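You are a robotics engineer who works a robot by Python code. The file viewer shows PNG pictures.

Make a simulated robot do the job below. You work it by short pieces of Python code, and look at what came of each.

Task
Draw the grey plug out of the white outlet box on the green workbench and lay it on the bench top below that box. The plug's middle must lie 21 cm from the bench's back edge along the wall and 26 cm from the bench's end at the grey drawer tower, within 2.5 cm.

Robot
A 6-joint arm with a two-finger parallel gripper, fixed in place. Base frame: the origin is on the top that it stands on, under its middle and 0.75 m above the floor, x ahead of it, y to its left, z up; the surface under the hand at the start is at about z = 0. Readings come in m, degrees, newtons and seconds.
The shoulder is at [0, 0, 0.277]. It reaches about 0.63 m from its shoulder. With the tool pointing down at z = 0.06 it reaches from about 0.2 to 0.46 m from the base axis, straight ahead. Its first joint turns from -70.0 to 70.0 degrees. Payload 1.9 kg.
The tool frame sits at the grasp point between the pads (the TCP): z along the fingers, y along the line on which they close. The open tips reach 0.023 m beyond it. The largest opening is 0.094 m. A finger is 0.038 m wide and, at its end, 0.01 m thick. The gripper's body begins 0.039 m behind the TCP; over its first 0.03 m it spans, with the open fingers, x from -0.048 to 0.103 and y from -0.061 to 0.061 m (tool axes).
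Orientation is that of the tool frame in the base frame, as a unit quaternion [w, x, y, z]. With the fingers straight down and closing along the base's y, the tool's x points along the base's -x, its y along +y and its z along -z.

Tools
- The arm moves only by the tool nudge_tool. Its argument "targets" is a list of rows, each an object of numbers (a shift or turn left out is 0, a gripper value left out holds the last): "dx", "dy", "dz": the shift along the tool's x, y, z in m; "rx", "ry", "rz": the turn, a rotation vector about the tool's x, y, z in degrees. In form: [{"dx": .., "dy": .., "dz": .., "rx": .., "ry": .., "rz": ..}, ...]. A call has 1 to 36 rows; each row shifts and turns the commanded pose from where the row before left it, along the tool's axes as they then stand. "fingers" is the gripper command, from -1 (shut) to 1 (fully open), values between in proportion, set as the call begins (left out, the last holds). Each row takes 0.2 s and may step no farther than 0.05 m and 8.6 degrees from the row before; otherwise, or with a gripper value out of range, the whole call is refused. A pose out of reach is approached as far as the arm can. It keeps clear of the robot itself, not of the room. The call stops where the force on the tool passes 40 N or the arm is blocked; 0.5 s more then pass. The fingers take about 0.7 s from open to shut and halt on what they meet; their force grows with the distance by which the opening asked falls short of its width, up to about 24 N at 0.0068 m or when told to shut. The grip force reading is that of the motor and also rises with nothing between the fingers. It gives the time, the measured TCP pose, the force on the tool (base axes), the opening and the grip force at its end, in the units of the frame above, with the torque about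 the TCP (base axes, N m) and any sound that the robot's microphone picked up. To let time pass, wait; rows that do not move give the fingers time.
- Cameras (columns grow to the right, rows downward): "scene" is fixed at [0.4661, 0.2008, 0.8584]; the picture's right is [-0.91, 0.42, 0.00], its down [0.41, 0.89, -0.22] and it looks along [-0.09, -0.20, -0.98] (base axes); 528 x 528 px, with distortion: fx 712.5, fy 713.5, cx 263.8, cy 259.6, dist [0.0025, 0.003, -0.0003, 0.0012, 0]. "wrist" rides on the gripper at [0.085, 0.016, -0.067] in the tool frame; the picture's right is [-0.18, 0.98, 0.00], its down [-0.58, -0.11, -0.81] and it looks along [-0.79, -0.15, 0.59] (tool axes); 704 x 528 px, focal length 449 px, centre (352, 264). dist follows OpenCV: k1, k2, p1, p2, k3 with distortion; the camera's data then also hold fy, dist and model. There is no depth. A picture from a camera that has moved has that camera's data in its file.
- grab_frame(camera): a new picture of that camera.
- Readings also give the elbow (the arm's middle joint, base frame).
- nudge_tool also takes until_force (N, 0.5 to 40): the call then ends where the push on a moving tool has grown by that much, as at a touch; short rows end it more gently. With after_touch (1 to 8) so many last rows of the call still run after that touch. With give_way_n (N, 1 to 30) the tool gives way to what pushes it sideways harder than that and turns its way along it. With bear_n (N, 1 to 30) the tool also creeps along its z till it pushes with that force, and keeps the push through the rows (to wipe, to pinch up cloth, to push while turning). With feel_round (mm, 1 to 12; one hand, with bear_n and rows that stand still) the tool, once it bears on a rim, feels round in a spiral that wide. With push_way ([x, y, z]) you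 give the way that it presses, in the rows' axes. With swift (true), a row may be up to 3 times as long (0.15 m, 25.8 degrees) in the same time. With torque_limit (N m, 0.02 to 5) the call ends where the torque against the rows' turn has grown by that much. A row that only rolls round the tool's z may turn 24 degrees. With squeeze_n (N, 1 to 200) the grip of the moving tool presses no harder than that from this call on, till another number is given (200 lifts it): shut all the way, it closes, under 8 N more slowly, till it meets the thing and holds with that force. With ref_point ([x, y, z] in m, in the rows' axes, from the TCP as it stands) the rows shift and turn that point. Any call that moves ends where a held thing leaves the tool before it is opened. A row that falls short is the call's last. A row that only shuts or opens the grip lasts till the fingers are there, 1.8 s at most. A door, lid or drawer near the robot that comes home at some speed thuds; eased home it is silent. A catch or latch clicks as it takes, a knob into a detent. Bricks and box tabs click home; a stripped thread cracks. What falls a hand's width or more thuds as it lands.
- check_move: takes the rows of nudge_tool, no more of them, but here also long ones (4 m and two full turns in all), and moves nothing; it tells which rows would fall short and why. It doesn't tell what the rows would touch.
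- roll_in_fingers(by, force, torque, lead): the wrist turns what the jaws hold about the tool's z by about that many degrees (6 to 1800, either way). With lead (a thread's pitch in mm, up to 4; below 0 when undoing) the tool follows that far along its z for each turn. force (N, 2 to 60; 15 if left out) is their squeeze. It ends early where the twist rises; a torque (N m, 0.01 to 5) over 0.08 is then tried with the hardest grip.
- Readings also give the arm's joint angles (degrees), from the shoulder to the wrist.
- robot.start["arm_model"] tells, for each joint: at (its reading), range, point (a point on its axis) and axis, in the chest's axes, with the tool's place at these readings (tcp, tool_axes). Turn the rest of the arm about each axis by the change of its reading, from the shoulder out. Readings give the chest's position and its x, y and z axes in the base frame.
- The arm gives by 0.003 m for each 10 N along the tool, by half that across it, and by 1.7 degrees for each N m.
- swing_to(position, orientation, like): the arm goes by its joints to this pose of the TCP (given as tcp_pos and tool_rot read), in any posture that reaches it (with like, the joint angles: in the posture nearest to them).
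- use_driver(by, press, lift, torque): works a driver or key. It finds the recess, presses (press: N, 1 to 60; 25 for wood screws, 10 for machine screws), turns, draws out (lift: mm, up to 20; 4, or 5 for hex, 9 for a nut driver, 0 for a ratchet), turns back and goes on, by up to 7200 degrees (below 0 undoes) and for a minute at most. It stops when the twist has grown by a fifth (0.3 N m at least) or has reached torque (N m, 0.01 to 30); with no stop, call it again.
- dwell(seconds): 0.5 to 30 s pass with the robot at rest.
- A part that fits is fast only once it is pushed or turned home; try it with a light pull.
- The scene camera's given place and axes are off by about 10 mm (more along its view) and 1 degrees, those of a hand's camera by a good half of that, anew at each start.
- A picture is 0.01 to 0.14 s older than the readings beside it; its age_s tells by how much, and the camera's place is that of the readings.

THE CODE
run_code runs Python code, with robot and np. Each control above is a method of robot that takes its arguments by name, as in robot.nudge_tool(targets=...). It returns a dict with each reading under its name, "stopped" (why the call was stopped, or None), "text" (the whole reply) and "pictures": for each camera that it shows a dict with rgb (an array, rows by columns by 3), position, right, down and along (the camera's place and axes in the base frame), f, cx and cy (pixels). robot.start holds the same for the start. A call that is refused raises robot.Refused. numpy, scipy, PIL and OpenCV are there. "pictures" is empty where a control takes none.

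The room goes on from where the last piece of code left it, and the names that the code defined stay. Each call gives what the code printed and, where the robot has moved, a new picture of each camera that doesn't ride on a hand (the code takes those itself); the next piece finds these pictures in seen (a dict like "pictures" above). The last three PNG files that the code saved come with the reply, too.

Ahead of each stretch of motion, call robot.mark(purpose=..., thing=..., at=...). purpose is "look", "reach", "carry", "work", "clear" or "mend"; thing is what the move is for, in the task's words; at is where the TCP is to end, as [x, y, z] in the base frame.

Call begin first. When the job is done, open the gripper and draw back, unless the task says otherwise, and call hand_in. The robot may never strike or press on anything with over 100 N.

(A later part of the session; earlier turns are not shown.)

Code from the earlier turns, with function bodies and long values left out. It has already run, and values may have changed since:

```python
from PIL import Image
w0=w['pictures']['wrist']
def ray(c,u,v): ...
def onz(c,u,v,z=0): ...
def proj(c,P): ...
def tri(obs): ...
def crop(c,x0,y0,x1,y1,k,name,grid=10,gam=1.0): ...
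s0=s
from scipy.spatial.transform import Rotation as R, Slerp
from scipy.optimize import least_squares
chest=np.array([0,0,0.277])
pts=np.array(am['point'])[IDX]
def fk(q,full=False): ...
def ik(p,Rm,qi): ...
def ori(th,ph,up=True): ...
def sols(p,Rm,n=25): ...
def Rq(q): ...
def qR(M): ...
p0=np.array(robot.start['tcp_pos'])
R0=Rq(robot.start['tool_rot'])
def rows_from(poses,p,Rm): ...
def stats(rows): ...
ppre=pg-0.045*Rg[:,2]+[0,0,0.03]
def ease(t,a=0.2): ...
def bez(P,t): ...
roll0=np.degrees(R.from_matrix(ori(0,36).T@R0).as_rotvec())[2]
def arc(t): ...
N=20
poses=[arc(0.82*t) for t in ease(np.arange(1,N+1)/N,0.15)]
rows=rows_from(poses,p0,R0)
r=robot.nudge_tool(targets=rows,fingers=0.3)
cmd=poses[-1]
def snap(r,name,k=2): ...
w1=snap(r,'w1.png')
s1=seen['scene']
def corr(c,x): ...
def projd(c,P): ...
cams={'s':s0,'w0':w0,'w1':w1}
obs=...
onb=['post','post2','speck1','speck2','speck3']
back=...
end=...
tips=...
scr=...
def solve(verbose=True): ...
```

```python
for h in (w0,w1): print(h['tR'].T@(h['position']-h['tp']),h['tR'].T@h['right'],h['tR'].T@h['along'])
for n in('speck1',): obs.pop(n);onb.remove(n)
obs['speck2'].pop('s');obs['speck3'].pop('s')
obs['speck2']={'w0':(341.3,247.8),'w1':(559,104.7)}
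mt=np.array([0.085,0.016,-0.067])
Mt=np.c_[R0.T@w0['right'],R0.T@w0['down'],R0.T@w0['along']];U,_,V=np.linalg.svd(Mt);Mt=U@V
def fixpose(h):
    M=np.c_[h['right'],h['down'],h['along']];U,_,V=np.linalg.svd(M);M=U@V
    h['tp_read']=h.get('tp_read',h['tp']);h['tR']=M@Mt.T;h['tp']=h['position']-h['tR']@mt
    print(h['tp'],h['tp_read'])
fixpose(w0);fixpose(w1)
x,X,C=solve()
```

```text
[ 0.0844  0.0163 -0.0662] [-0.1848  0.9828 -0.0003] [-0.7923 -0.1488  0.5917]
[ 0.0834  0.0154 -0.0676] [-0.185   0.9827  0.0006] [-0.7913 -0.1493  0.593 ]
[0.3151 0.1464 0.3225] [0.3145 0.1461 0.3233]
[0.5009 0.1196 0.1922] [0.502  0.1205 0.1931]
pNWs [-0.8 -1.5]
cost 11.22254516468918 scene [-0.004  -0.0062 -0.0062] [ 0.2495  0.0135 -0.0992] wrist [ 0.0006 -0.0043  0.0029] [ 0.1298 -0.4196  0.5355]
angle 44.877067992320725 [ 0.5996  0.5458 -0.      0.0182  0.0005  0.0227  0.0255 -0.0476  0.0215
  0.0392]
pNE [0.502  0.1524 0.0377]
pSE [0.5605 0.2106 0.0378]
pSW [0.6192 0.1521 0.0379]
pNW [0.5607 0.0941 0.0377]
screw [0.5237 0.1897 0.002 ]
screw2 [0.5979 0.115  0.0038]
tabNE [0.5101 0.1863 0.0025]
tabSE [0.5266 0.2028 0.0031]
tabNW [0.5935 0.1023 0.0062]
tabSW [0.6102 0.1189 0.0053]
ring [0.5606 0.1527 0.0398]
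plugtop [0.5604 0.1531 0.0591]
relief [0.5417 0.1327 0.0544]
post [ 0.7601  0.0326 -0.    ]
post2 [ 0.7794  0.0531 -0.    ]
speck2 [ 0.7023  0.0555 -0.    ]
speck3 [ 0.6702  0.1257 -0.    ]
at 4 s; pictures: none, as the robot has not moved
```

```python
from scipy.interpolate import splprep,splev
def curve(p,n=400):
    tck,u=splprep(np.array(p,float).T,s=0,k=2);return np.array(splev(np.linspace(0,1,n),tck)).T
L_s=curve(np.array([(540,1198),(562,1155),(580,1105),(600,1060),(635,1028),(690,1008),(740,996),(782,1012),(803,1060),(797,1120),(796,1200),(788,1250),(767,1305),(778,1358),(835,1382),(885,1355),(918,1275),(938,1190),(960,1122)])/3-0.33)
L_w=curve(np.array([(765,366),(720,337),(680,305),(648,265),(634,215),(626,160),(640,117),(690,98),(750,119),(820,136),(870,168),(910,179),(955,158),(976,110),(950,70),(900,35),(840,3)])/2-0.25)
a=x[12];nv=np.array([np.cos(a),np.sin(a),0]);ev=np.array([np.sin(a),-np.cos(a),0])
plug=np.array([0.5605,0.1528,0.05])
lead=[]
for uv in L_s[::12]:
    best=min(((np.linalg.norm(L_w-projd(C['w0'],onz(C['s'],uv[0]+.5,uv[1]+.5,z)),axis=1).min(),z) for z in np.arange(0,0.07,0.001)))
    P=onz(C['s'],uv[0]+.5,uv[1]+.5,best[1]);lead.append(P)
    print(np.round([(P-plug)@nv,(P-plug)@ev,P[2]],3),round(best[0],1))
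print('len',np.linalg.norm(np.diff(lead,axis=0),axis=1).sum())
for th in (56,58,60,62,65):
    row=[]
    for ph in (32,34,36,38,40):
        Rm=ori(th,ph); corner=np.r_[plug[:2],0.0425]+0.003*nv
        p=corner-0.023*Rm[:,2]+0.019*Rm[:,0]
        row.append(np.linalg.norm(p-0.167*Rm[:,2]-chest))
    print(th,np.array(row))
print(np.linalg.norm(pts[2])+np.linalg.norm(pts[4]-pts[2]))
```

```text
[-0.028  0.002  0.053] 0.3
[-0.04  -0.     0.054] 0.2
[-0.052 -0.     0.052] 0.3
[-0.064  0.001  0.047] 0.2
[-0.077  0.002  0.04 ] 0.2
[-0.089  0.     0.034] 0.2
[-0.1   -0.005  0.032] 0.2
[-0.109 -0.014  0.036] 0.1
[-0.115 -0.026  0.052] 0.1
[-0.121 -0.037  0.068] 0.1
[-0.132 -0.044  0.006] 0.1
[-0.13  -0.057  0.005] 0.3
[-0.122 -0.067  0.004] 0.4
[-0.11  -0.073  0.004] 0.5
[-0.098 -0.076  0.006] 0.3
[-0.085 -0.079  0.006] 0.1
[-0.074 -0.084  0.005] 0.4
[-0.062 -0.088  0.006] 0.3
[-0.049 -0.091  0.011] 0.3
[-0.037 -0.092  0.012] 0.3
[-0.025 -0.091  0.007] 0.2
[-0.013 -0.094  0.006] 0.2
[-0.004 -0.103  0.004] 0.4
[-0.001 -0.115  0.004] 0.5
[-0.004 -0.128  0.003] 0.3
[-0.013 -0.137  0.005] 0.7
[-0.024 -0.141  0.03 ] 0.1
[-0.036 -0.141  0.06 ] 0.2
[-0.048 -0.143  0.011] 0.3
[-0.061 -0.142  0.01 ] 0.4
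[-0.073 -0.14   0.01 ] 0.2
[-0.085 -0.139  0.011] 0.4
[-0.097 -0.138  0.02 ] 4.4
[-0.108 -0.137  0.036] 15.1
len 0.5708344310483576
56 [0.4588 0.4608 0.4629 0.4653 0.4679]
58 [0.4564 0.4584 0.4606 0.4631 0.4657]
60 [0.4542 0.4563 0.4586 0.4612 0.4639]
62 [0.4524 0.4545 0.4569 0.4595 0.4623]
65 [0.4502 0.4524 0.4549 0.4576 0.4605]
0.4625360311182741
at 4 s; pictures: none, as the robot has not moved
```

```python
Rg=ori(60,37)
corner=np.r_[plug[:2],0.043]+0.003*nv
pg=corner-0.023*Rg[:,2]+0.019*Rg[:,0]
ppre=pg-0.012*Rg[:,2]+[0,0,0.018]
def seg(c0,P,M,N,ctrl=(),a=0.25):
    sl=Slerp([0,1],R.from_matrix([c0[1],M]))
    return [(bez([c0[0],*ctrl,P],t),sl(min(1,float(t))).as_matrix()) for t in ease(np.arange(1,N+1)/N,a)]
poses=seg(cmd,ppre,Rg,9,ctrl=[[0.515,0.125,0.135]])
rows=rows_from(poses,*cmd);print(stats(rows),pg,ppre)
chk=robot.check_move(targets=rows+rows_from([(pg,Rg),(pg+[0,0,.04],Rg)],ppre,Rg))['text'];print(chk)
if chk.startswith('every row'):
    robot.mark(purpose='reach',thing='grey plug',at=[float(v) for v in ppre])
    r=robot.nudge_tool(targets=rows);print(r['text']);cmd=poses[-1]
    w2=snap(r,'w2.png');fixpose(w2)
    crop(w2,200,100,520,380,4,'a.png',grid=20)
```

```text
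(np.float64(0.016491607783597196), np.float64(4.074367086622116)) [0.5543 0.1486 0.071 ] [0.546  0.1424 0.095 ]
every row is in reach
time: 6.7
tcp_pos: [0.5474, 0.143, 0.0964]
tool_rot: [-0.157, 0.821, 0.276, 0.474]
wrist_force: [-0.6, 0.4, -0.8]
ft_torque: [-0.03, 0.01, -0.02]
opening: 0.0609
gripper_force: 0.2
joint angles: [-7.2, 83.5, 0.0, 43.4, 89.1, 29.8, 58.8]
elbow: [0.2579, 0.0337, 0.2791]
joints allow a turn about the tool's z of: [110.0, -230.0]
chest position: [-0.0006, -0.0005, 0.2766]
chest axes: [[1.0, 0.0, 0.0], [0.0, 1.0, 0.0], [0.0, 0.0, 1.0]]
[0.5467 0.1423 0.0953] [0.5474 0.143  0.0964]
at 7 s; pictures: scene, w2.png, a.png
```

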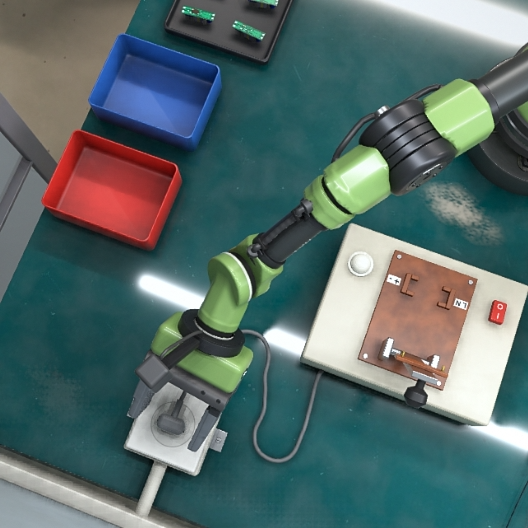

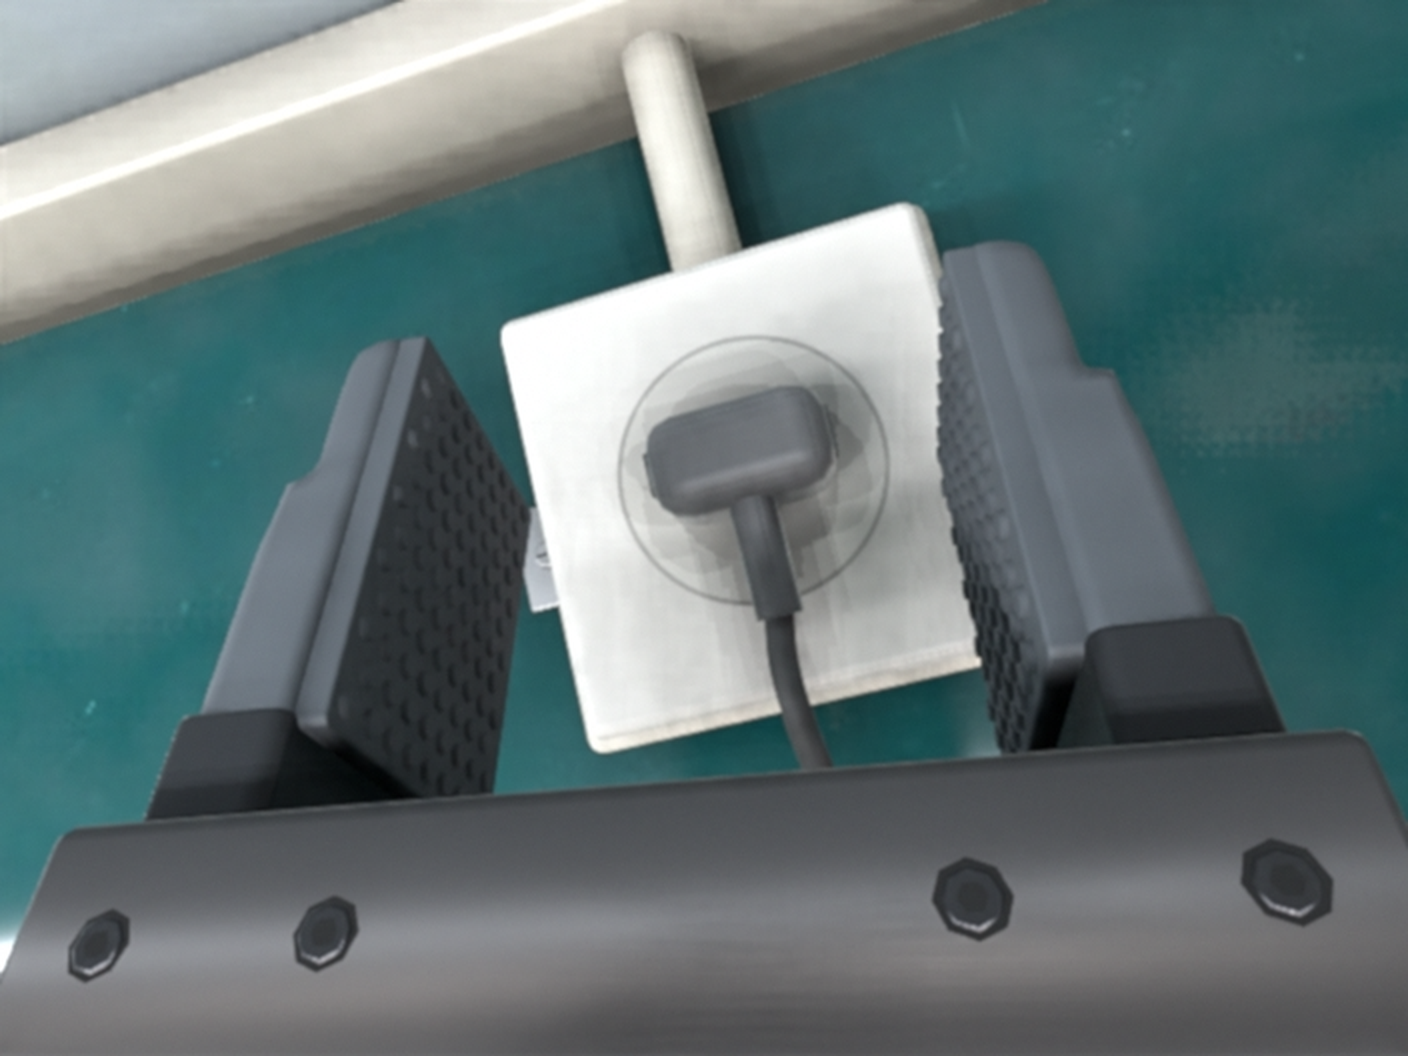

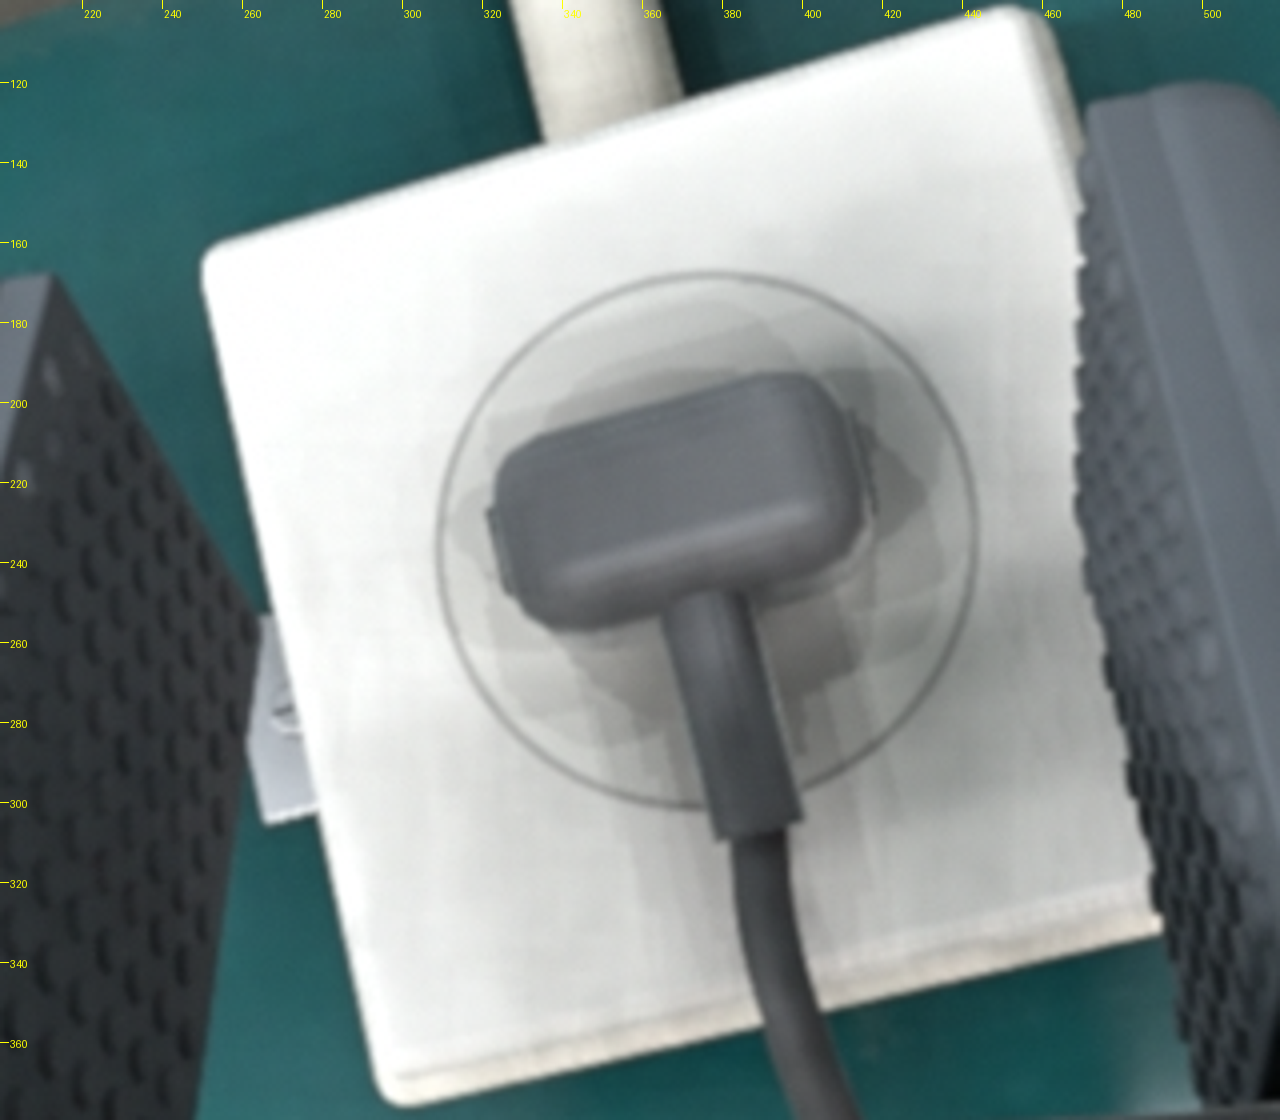

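```python
c2=corr(w2,x[6:12])
for n in('pNE','pSE','pSW','ring','plugtop','relief','screw','tabNE'): print(n,projd(c2,X[n]))
cams['w2']=w2
for n,v in {'pNE':(295.5,369.5),'pSE':(249,162.5),'pSW':(455,99.5),'ring':(376.5,234.5),'plugtop':(366,220),'relief':(389,306.5),'screw':(273.5,275.5),'tabNE':(265.5,305)}.items(): obs[n]['w2']=v
back['w2']=[(5,171),(150,123),(300,76),(400,43.5),(510,5)]
x,X,C=solve()
for n in('plugtop','ring'): print(n,w2['tR'].T@(X[n]-w2['tp']))
for uv in((322,227),(327,248),(412,202),(418.5,227)): print(onz(C['w2'],uv[0]+.5,uv[1]+.5,0.05))
```

```text
pNE [291.9506 374.4081]
pSE [246.9244 164.6732]
pSW [455.9784 100.7928]
ring [372.2698 236.1137]
plugtop [363.8371 226.2778]
relief [389.7823 309.6619]
screw [272.6642 278.7184]
tabNE [263.2251 307.7358]
pNEw1 [ 1.4 -1.6]
pNWs [-0.6 -1.8]
plugtopw2 [-0.   2.1]
cost 24.907780011158245 scene [-0.0022 -0.0089 -0.009 ] [ 0.0729 -0.0983 -0.0157] wrist [ 0.0007 -0.0034  0.0017] [ 0.2692 -0.4577  0.6776]
angle 44.745573653234786 [ 0.6015  0.5472 -0.0022  0.0182  0.0008  0.0223  0.0259 -0.0488  0.0216
  0.0394]
pNE [0.5028 0.1526 0.0357]
pSE [0.5615 0.2115 0.036 ]
pSW [0.6204 0.1525 0.0362]
pNW [0.5613 0.0937 0.036 ]
screw [0.5243 0.1905 0.0005]
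screw2 [0.5992 0.1147 0.0012]
tabNE [0.5108 0.1868 0.0004]
tabSE [0.527  0.2034 0.0021]
tabNW [0.5947 0.1019 0.0035]
tabSW [0.6115 0.1187 0.0031]
ring [0.5618 0.1524 0.0368]
plugtop [0.562  0.1535 0.0569]
relief [0.5419 0.133  0.0538]
post [ 0.7629  0.0311 -0.0022]
post2 [ 0.7826  0.0518 -0.0022]
speck2 [ 0.7045  0.0544 -0.0022]
speck3 [ 0.6723  0.1255 -0.0022]
plugtop [-0.0237  0.0001  0.0357]
ring [-0.0415  0.0009  0.045 ]
[0.5535 0.1676 0.05  ]
[0.5481 0.1622 0.05  ]
[0.5762 0.1448 0.05  ]
[0.5699 0.1385 0.05  ]
at 7 s; pictures: none, as the robot has not moved
```

```python
a=x[12];nv=np.array([np.cos(a),np.sin(a),0]);ev=np.array([np.sin(a),-np.cos(a),0])
plug=np.array([0.5619,0.1531,0.048])
corner=np.r_[plug[:2],0.0415]+0.0028*nv
pg=corner-0.023*Rg[:,2]+0.019*Rg[:,0]-[0.0006,0,0.0003]
poses=seg(cmd,pg,Rg,5)
rows=rows_from(poses,*cmd)
chk=robot.check_move(targets=rows)['text'];print(chk,pg)
if chk.startswith('every row'):
    robot.mark(purpose='reach',thing='grey plug',at=[float(v) for v in pg])
    r=robot.nudge_tool(targets=rows,until_force=6);print(r['text']);cmd=poses[-1]
    if not r['stopped']:
        r=robot.nudge_tool(targets=[{}],fingers=-1);print(r['text'])
    w3=snap(r,'w3.png');fixpose(w3)
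```

```text
every row is in reach [0.555  0.1488 0.0692]
time: 8.6
tcp_pos: [0.5558, 0.1493, 0.0698]
tool_rot: [-0.157, 0.821, 0.277, 0.474]
wrist_force: [-0.2, 0.1, -0.7]
ft_torque: [-0.03, 0.02, 0.05]
opening: 0.0609
gripper_force: 0.0
joint angles: [-7.9, 96.2, 0.0, 21.2, 69.5, 29.7, 80.9]
elbow: [0.2498, 0.0346, 0.225]
joints allow a turn about the tool's z of: [90.0, -270.0]
chest position: [-0.0006, -0.0005, 0.2766]
chest axes: [[1.0, 0.0, 0.0], [0.0, 1.0, 0.0], [0.0, 0.0, 1.0]]
time: 9.7
tcp_pos: [0.5562, 0.1488, 0.0696]
tool_rot: [-0.155, 0.822, 0.276, 0.473]
wrist_force: [-4.1, -2.4, 1.5]
mean force: [-0.79, -1.48, 0.58]
ft_torque: [-0.12, 0.08, 0.02]
opening: 0.0323
gripper_force: 24.2
joint angles: [-8.0, 96.1, 0.0, 21.3, 69.1, 29.2, 81.5]
elbow: [0.2498, 0.0346, 0.225]
joints allow a turn about the tool's z of: [90.0, -270.0]
chest position: [-0.0006, -0.0005, 0.2766]
chest axes: [[1.0, 0.0, 0.0], [0.0, 1.0, 0.0], [0.0, 0.0, 1.0]]
[0.5549 0.1465 0.0693] [0.5562 0.1488 0.0696]
at 10 s; pictures: scene, w3.png
```

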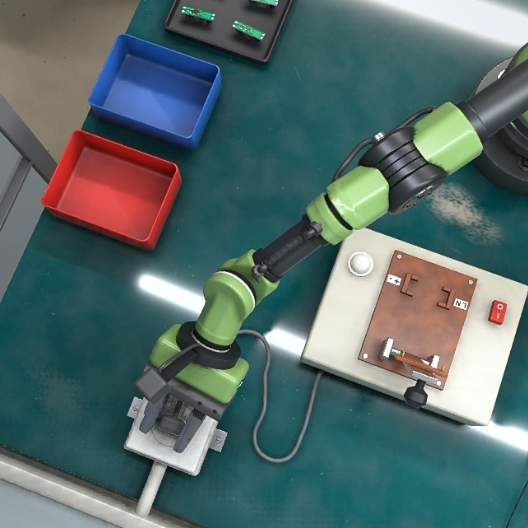

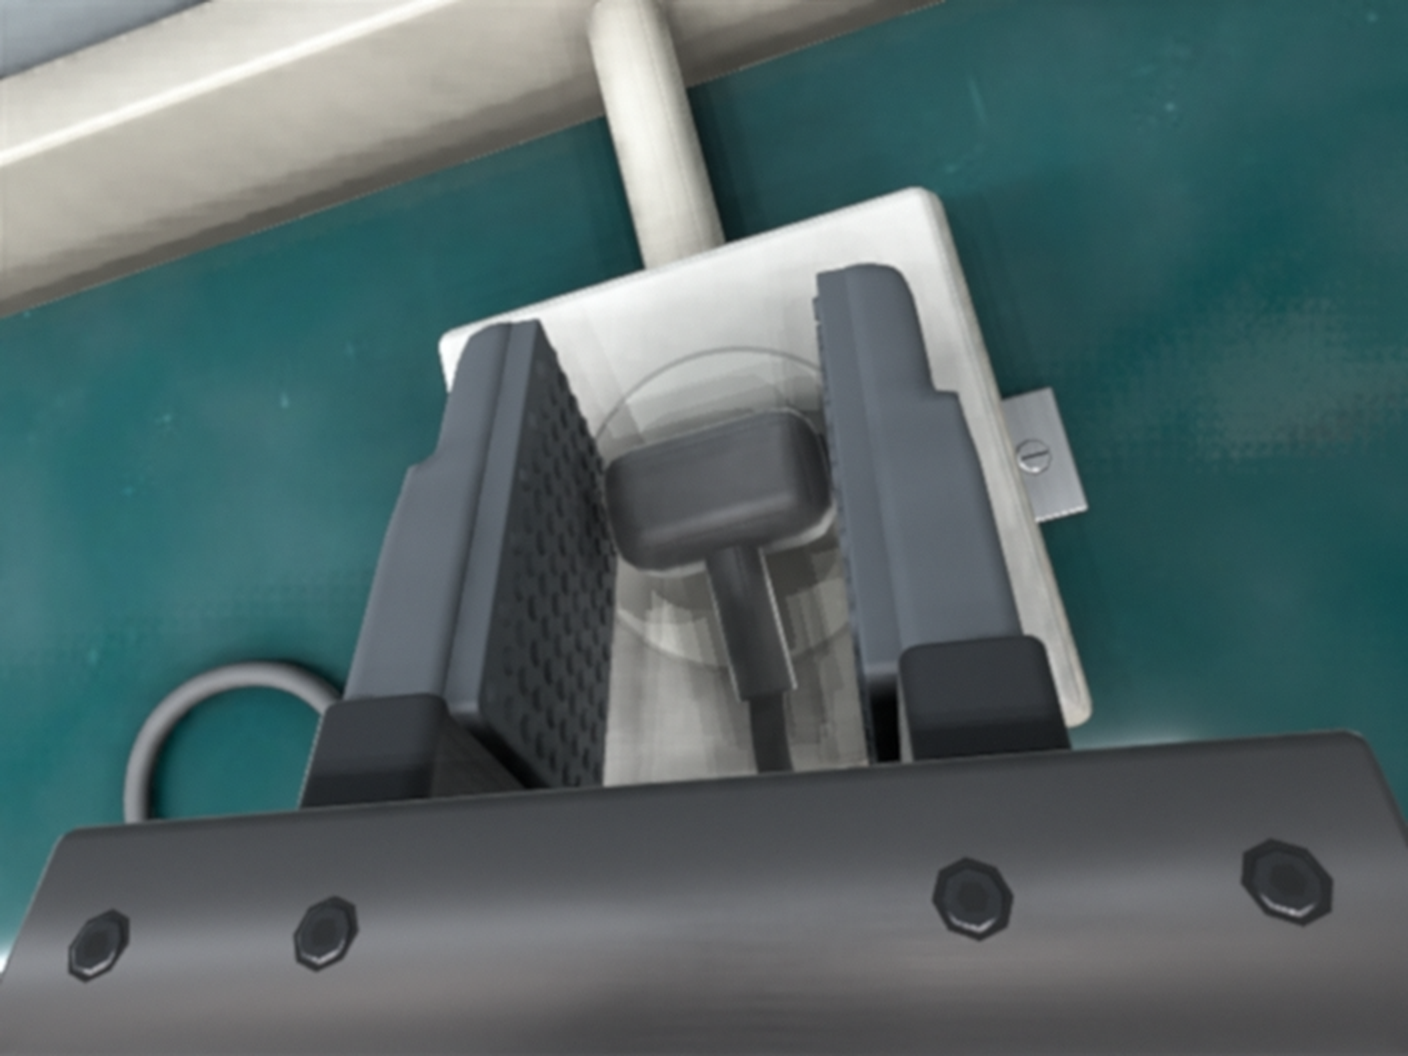

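```python
zs=np.cumsum([.0015,.002,.0025,.003,.003,.003,.004,.004,.005,.005,.004,.003])
poses=[(pg+[0,0,z],Rg) for z in zs]
robot.mark(purpose='work',thing='grey plug',at=[float(v) for v in poses[-1][0]])
r=robot.nudge_tool(targets=rows_from(poses,*cmd));print(r['text'])
if not r['stopped']: cmd=poses[-1]
w4=snap(r,'w4.png');fixpose(w4)
```

```text
time: 12.3
tcp_pos: [0.5539, 0.1478, 0.0987]
tool_rot: [-0.157, 0.821, 0.275, 0.474]
wrist_force: [0.3, -1.0, 0.1]
ft_torque: [-0.01, -0.03, 0.02]
opening: 0.0
gripper_force: 18.7
joint angles: [-8.0, 86.3, 0.0, 35.8, 79.9, 28.7, 70.2]
elbow: [0.2553, 0.037, 0.2717]
joints allow a turn about the tool's z of: [100.0, -240.0]
chest position: [-0.0006, -0.0005, 0.2766]
chest axes: [[1.0, 0.0, 0.0], [0.0, 1.0, 0.0], [0.0, 0.0, 1.0]]
stopped in row 11: the held thing left the tool; the commanded pose is now the measured one
[0.5533 0.1486 0.0973] [0.5539 0.1478 0.0987]
at 12 s; pictures: scene, w4.png
```

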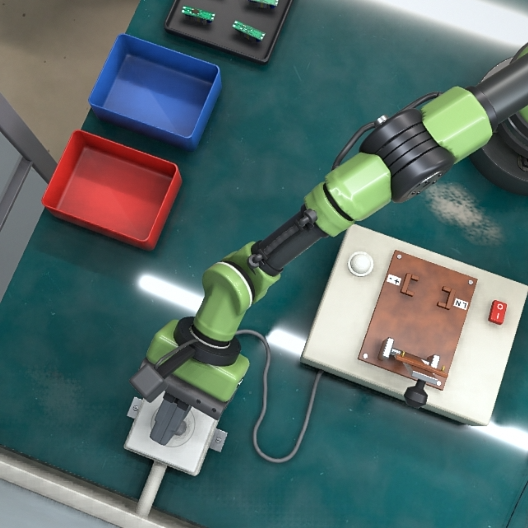

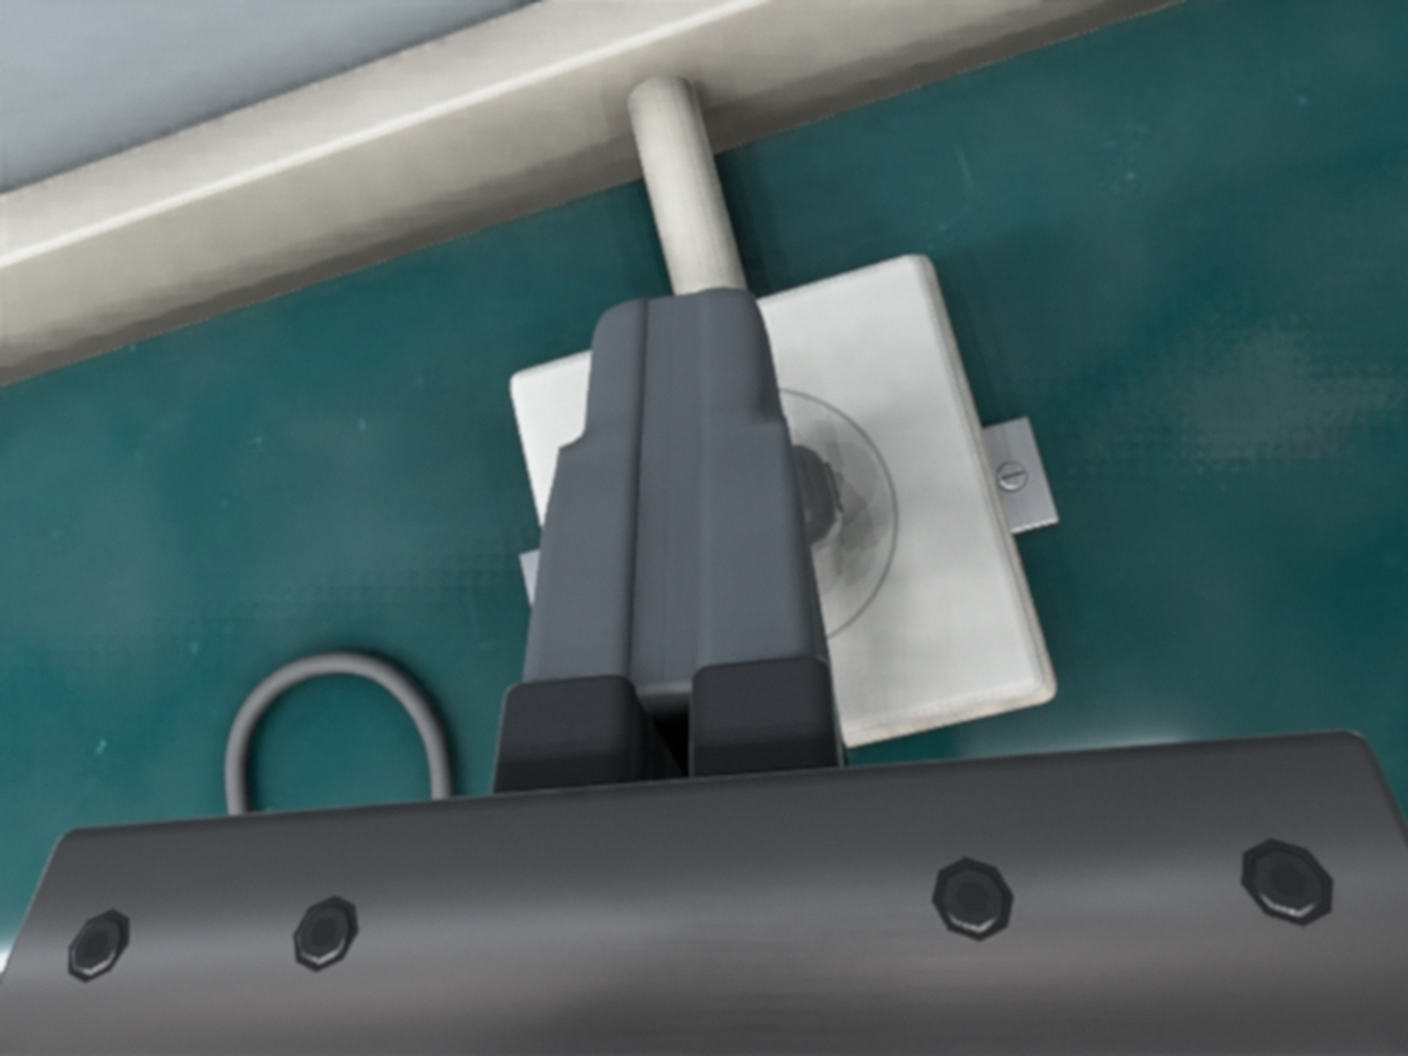

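```python
cmd=(np.array([0.5536,0.1482,0.098]),Rg)
robot.mark(purpose='mend',thing='grey plug',at=[float(v) for v in cmd[0]])
r=robot.nudge_tool(targets=[{}],fingers=0.1);print(r['text'])
w5=snap(r,'w5.png');fixpose(w5)
crop(w5,290,170,470,350,7,'a.png',gam=.7)
crop(w2,290,150,470,330,7,'b.png',gam=.7)
c5=corr(w5,x[6:12])
for n in('pNE','pSE','pSW','ring','plugtop','relief','screw2'): print(n,projd(c5,X[n]))
```

```text
time: 13.2
tcp_pos: [0.5539, 0.1479, 0.0986]
tool_rot: [-0.156, 0.822, 0.275, 0.474]
wrist_force: [0.4, 0.1, 0.3]
mean force: [-0.27, -0.05, 0.06]
ft_torque: [0.01, -0.01, -0.01]
opening: 0.0512
gripper_force: 0.1
joint angles: [-8.0, 86.4, 0.0, 35.8, 79.9, 28.6, 70.2]
elbow: [0.2553, 0.037, 0.2717]
joints allow a turn about the tool's z of: [100.0, -240.0]
chest position: [-0.0006, -0.0005, 0.2766]
chest axes: [[1.0, 0.0, 0.0], [0.0, 1.0, 0.0], [0.0, 0.0, 1.0]]
[0.5533 0.1486 0.0971] [0.5539 0.1479 0.0986]
pNE [301.5441 393.983 ]
pSE [254.8319 186.2138]
pSW [460.8057 124.1887]
ring [381.6933 258.5161]
plugtop [372.8364 249.354 ]
relief [396.4191 334.2407]
screw2 [507.6321 236.7165]
at 13 s; pictures: scene, w5.png, a.png, b.png
```

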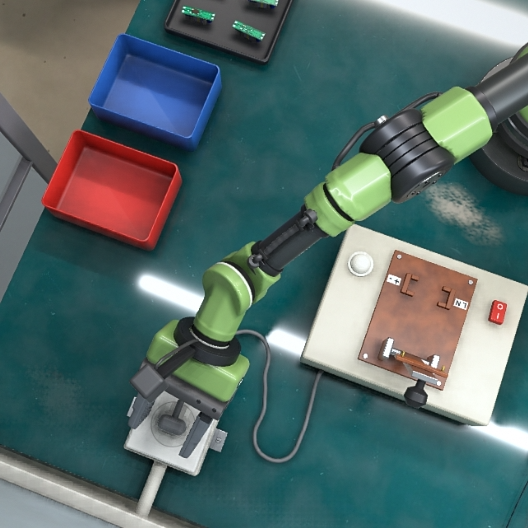

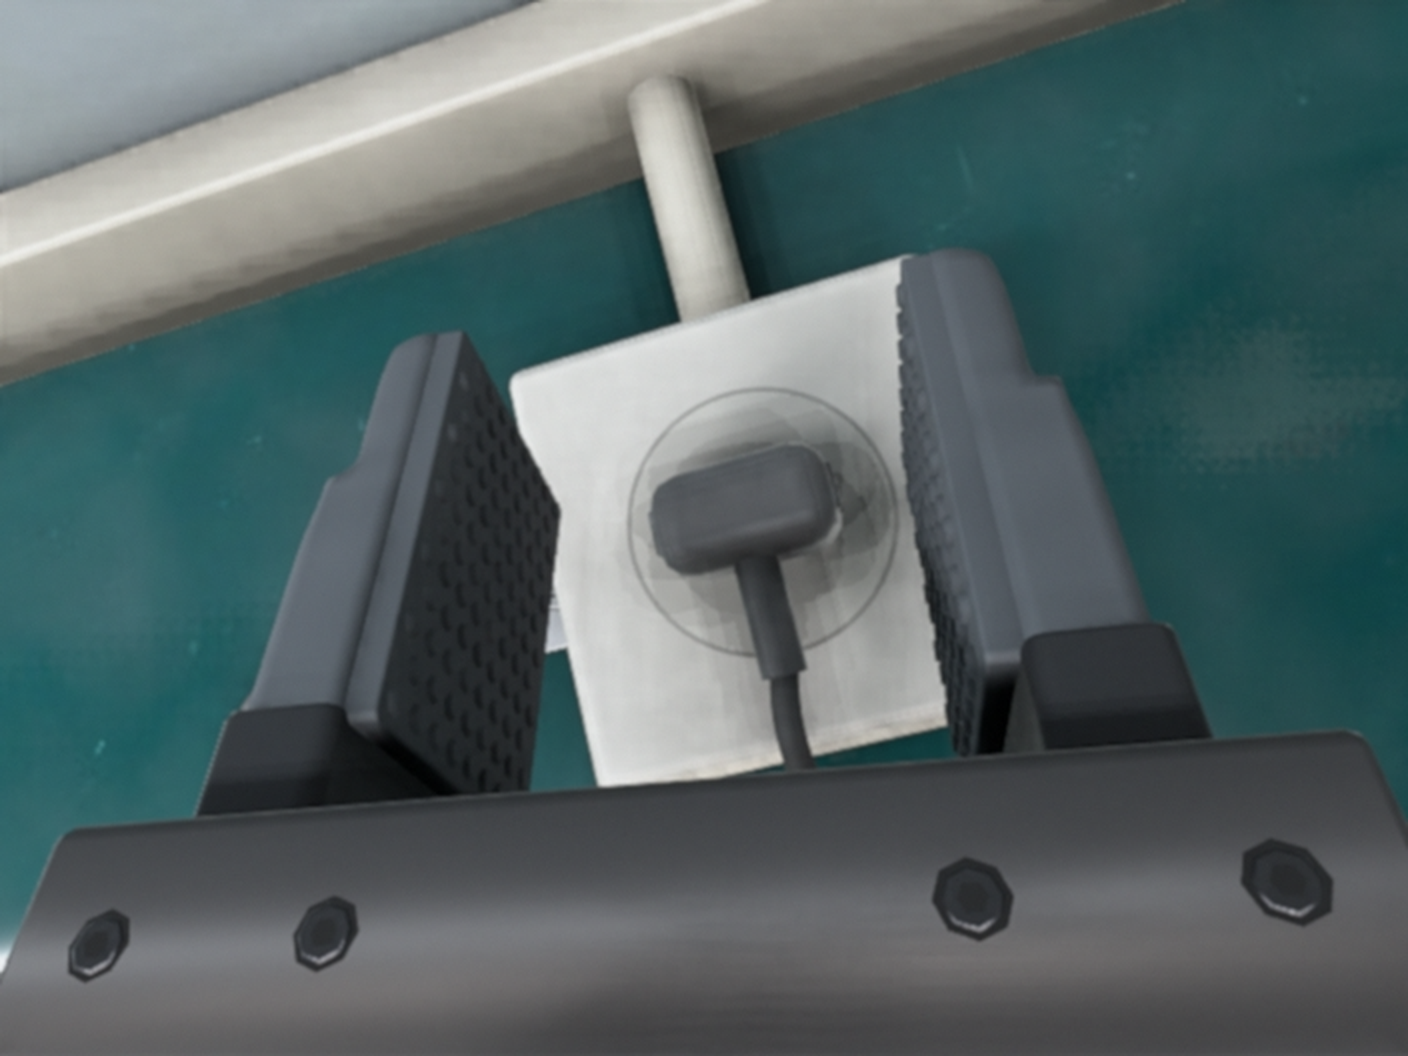

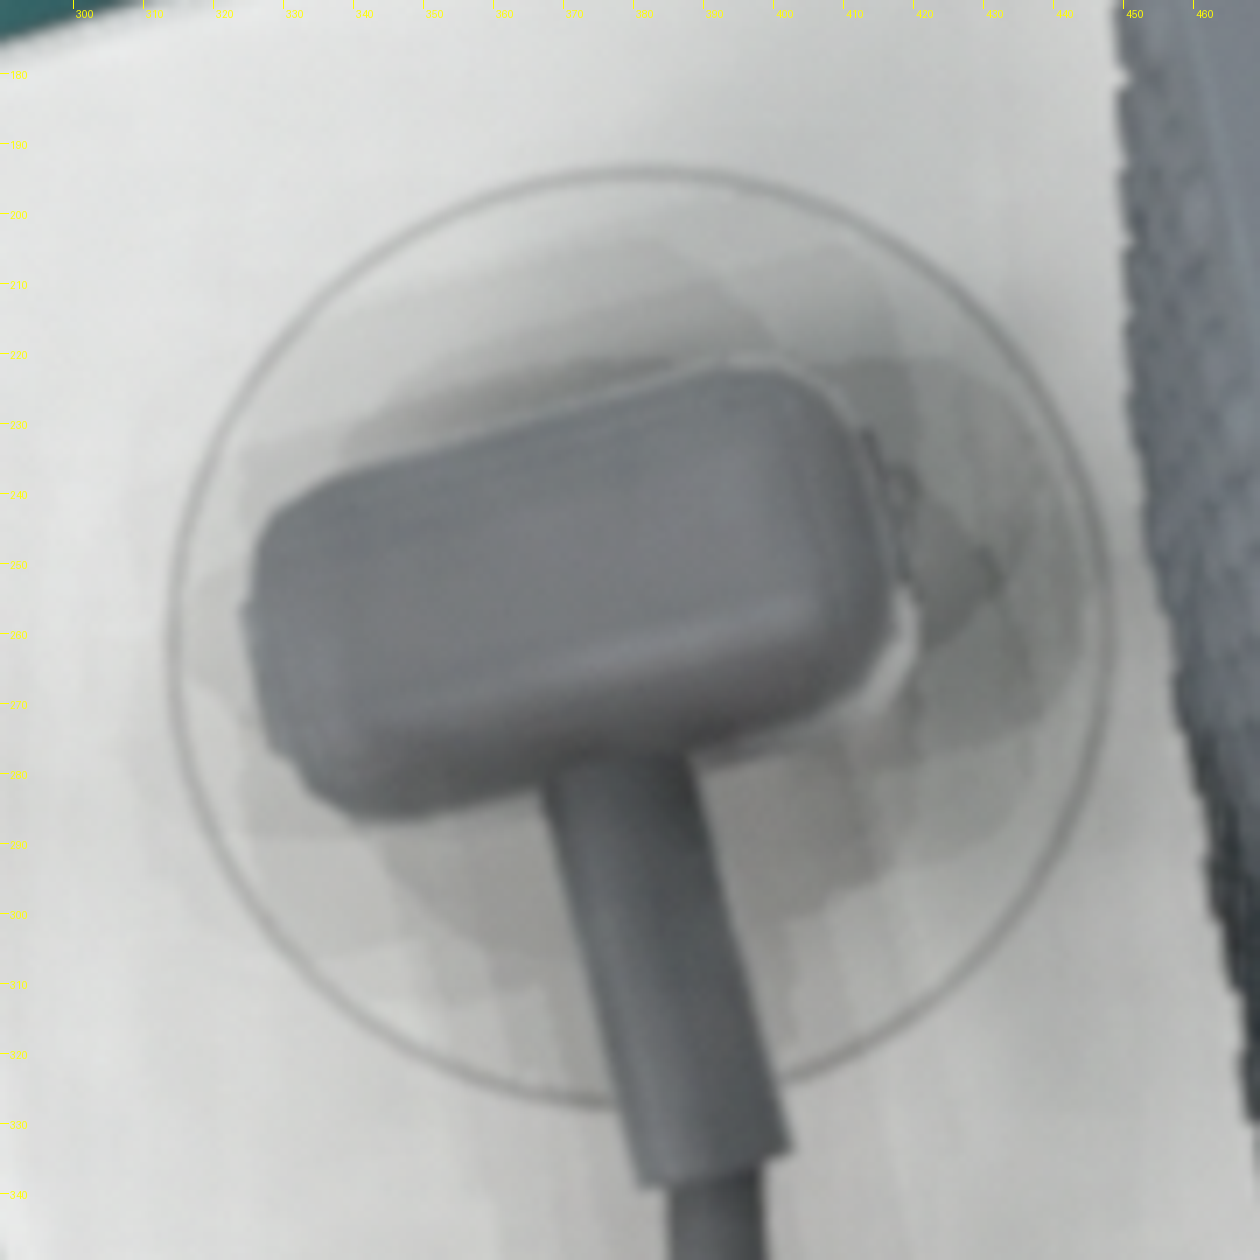

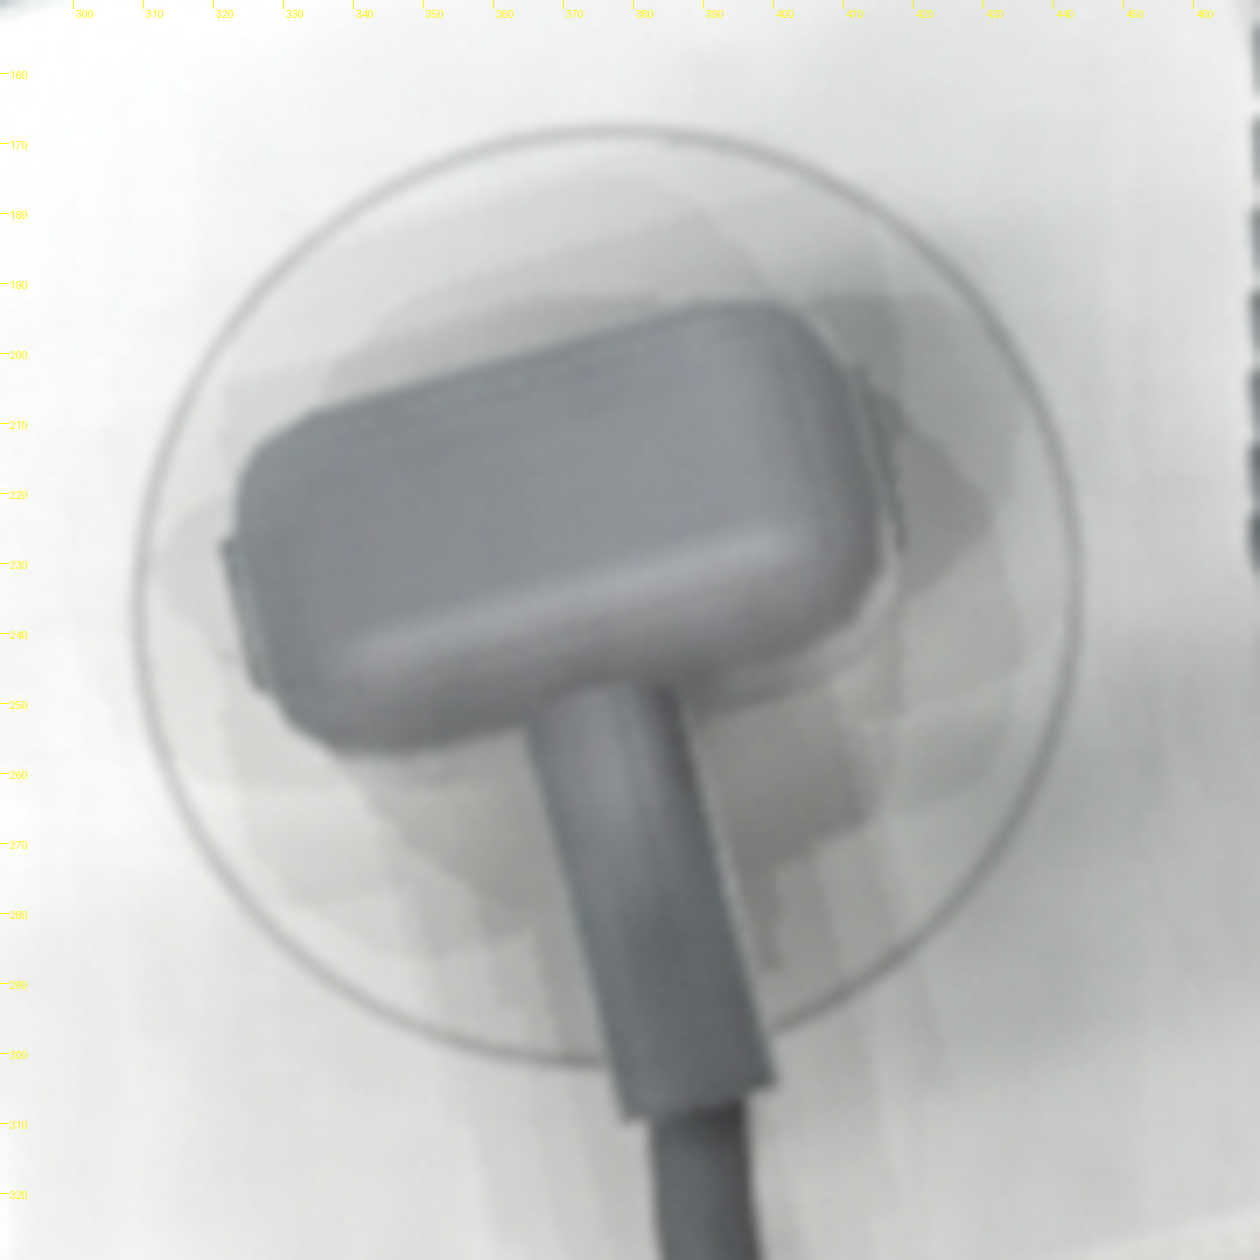

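```python
Rg=ori(64,39)
corner=np.r_[plug[:2],0.040]+0.0025*nv
pg=corner-0.023*Rg[:,2]+0.019*Rg[:,0]-[0.0003,0,0.0]
print(pg,np.linalg.norm(pg-0.167*Rg[:,2]-chest))
cmd=(np.array([0.5536,0.1482,0.098]),ori(60,37))
poses=seg(cmd,pg,Rg,6)
rows=rows_from(poses,*cmd)
chk=robot.check_move(targets=rows)['text'];print(chk)
def FT(r):
    F=np.array(r.get('mean force',r['wrist_force']));T=np.array(r['ft_torque'])
    return f"t={r['time']} p={r['tcp_pos']} F(n,e,z)={np.round([F@nv,F@ev,F[2]],1)} T={np.round([T@nv,T@ev,T[2]],2)} op={r['opening']} g={r['gripper_force']} {r['stopped']}"
if chk.startswith('every row'):
    robot.mark(purpose='mend',thing='grey plug',at=[float(v) for v in pg])
    r=robot.nudge_tool(targets=rows,until_force=6);print(r['text']);cmd=poses[-1]
    if not r['stopped']:
        r=robot.nudge_tool(targets=[{}],fingers=-1,squeeze_n=200);print(r['text'])
    w6=snap(r,'w6.png');fixpose(w6)
```

```text
[0.5538 0.1471 0.0672] 0.46100454442105243
every row is in reach
time: 15.2
tcp_pos: [0.5541, 0.1464, 0.0673]
tool_rot: [-0.175, 0.801, 0.282, 0.499]
wrist_force: [0.3, 0.6, -0.6]
ft_torque: [0.0, -0.02, 0.0]
opening: 0.0512
gripper_force: 0.1
joint angles: [-6.9, 97.2, 0.0, 22.6, 81.4, 32.7, 66.7]
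elbow: [0.2519, 0.0292, 0.2196]
joints allow a turn about the tool's z of: [100.0, -260.0]
chest position: [-0.0006, -0.0005, 0.2766]
chest axes: [[1.0, 0.0, 0.0], [0.0, 1.0, 0.0], [0.0, 0.0, 1.0]]
time: 16.2
tcp_pos: [0.5541, 0.1462, 0.0673]
tool_rot: [-0.174, 0.799, 0.285, 0.5]
wrist_force: [1.7, 0.1, -0.5]
mean force: [1.16, 0.01, -0.14]
ft_torque: [-0.05, -0.04, 0.12]
opening: 0.0317
gripper_force: 23.9
joint angles: [-6.9, 97.5, 0.0, 22.2, 81.1, 32.9, 66.4]
elbow: [0.2531, 0.0313, 0.221]
joints allow a turn about the tool's z of: [100.0, -260.0]
chest position: [-0.0006, -0.0005, 0.2766]
chest axes: [[1.0, 0.0, 0.0], [0.0, 1.0, 0.0], [0.0, 0.0, 1.0]]
[0.5543 0.1464 0.0678] [0.5541 0.1462 0.0673]
at 16 s; pictures: scene, w6.png
```

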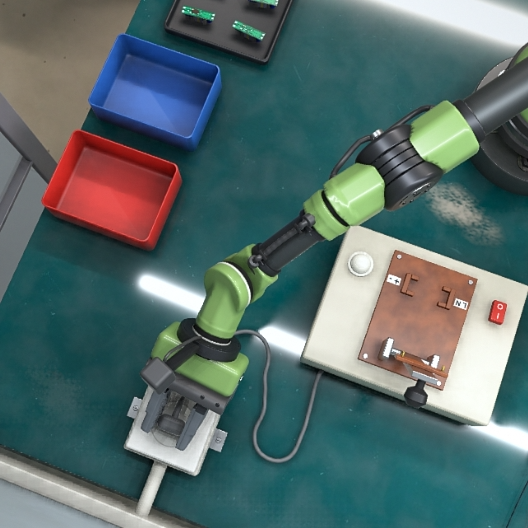

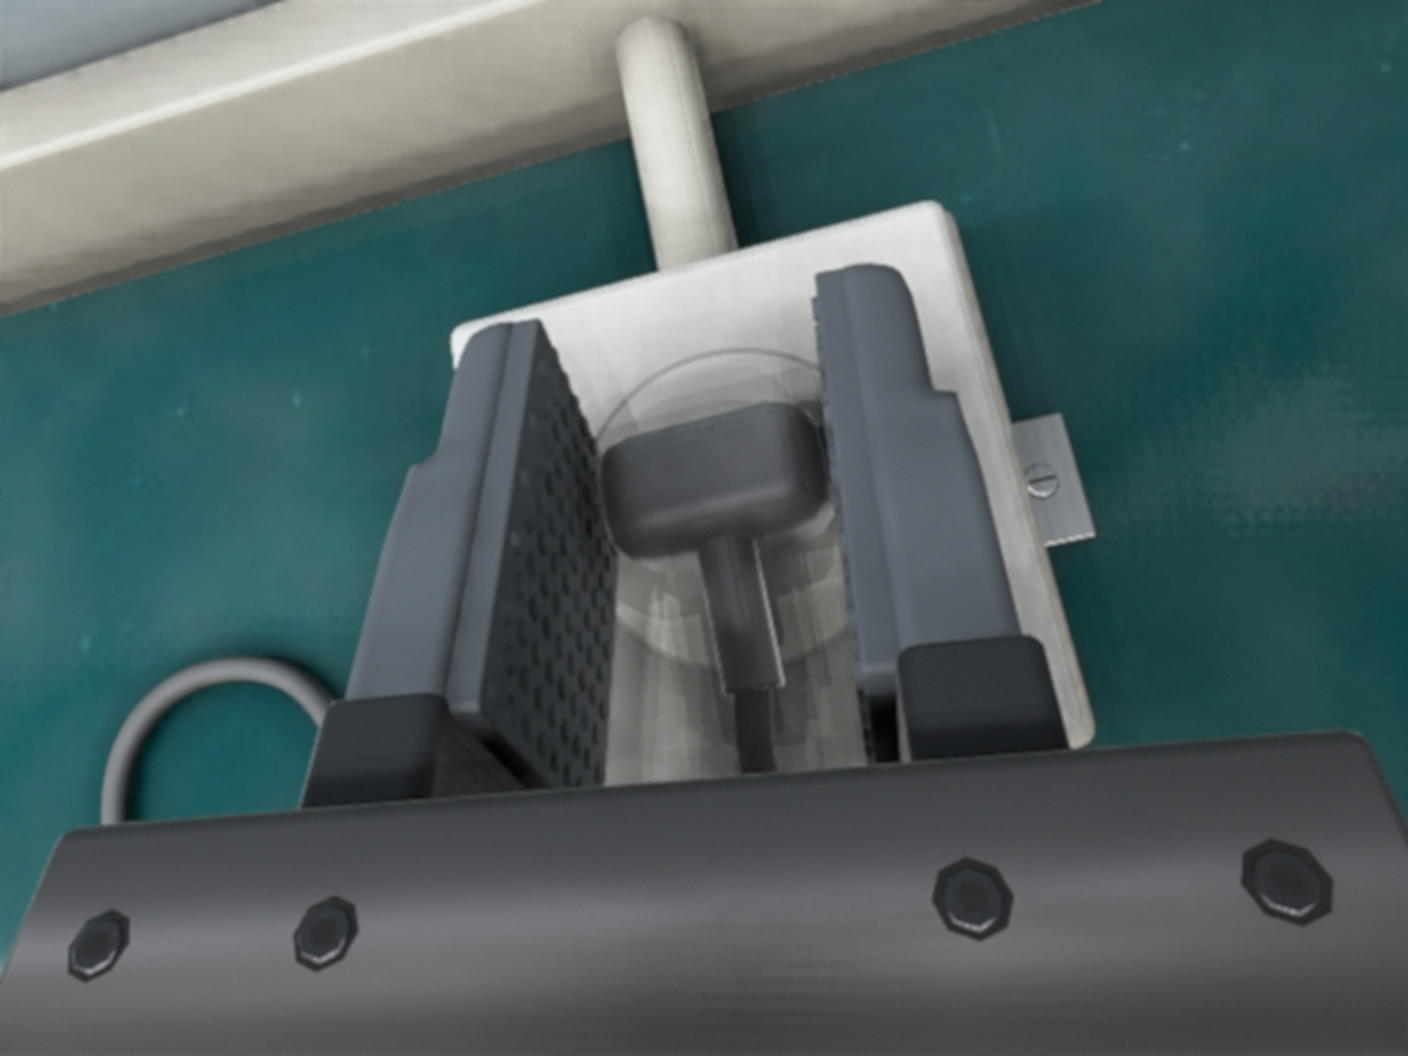

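```python
def mv(d,n=2,M=None,hold=2,**kw):
    global cmd
    M=cmd[1] if M is None else M
    sl=Slerp([0,1],R.from_matrix([cmd[1],M]))
    poses=[(cmd[0]+np.array(d)*(i+1)/n,sl((i+1)/n).as_matrix()) for i in range(n)]
    r=robot.nudge_tool(targets=rows_from(poses,*cmd)+[{}]*hold,**kw)
    cmd=poses[-1] if not r['stopped'] else (np.array(r['tcp_pos']),Rq(r['tool_rot']))
    print(np.round(cmd[0]-pg,4),FT(r),r['wrist_force']);return r
robot.mark(purpose='work',thing='grey plug',at=[float(v) for v in pg+[0,0,.035]])
r=mv([0,0,.004],n=3);print(r['text'])
w7=snap(r,'w7.png')
```

```text
[0.    0.    0.004] t=17.3 p=[0.5537, 0.1461, 0.0674] F(n,e,z)=[ 10.7   9.4 -11.3] T=[-0.15  0.16  0.22] op=0.0318 g=23.8 None [12.6, 1.5, -12.1]
time: 17.3
tcp_pos: [0.5537, 0.1461, 0.0674]
tool_rot: [-0.174, 0.799, 0.286, 0.5]
wrist_force: [12.6, 1.5, -12.1]
mean force: [14.16, 0.86, -11.32]
ft_torque: [0.01, -0.22, 0.22]
opening: 0.0318
gripper_force: 23.8
joint angles: [-6.8, 97.1, 0.0, 23.0, 81.8, 33.0, 65.4]
elbow: [0.2497, 0.0294, 0.2209]
joints allow a turn about the tool's z of: [110.0, -240.0]
chest position: [-0.0006, -0.0005, 0.2766]
chest axes: [[1.0, 0.0, -0.0001], [0.0, 1.0, 0.0], [0.0001, 0.0, 1.0]]
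at 17 s; pictures: scene, w7.png
```

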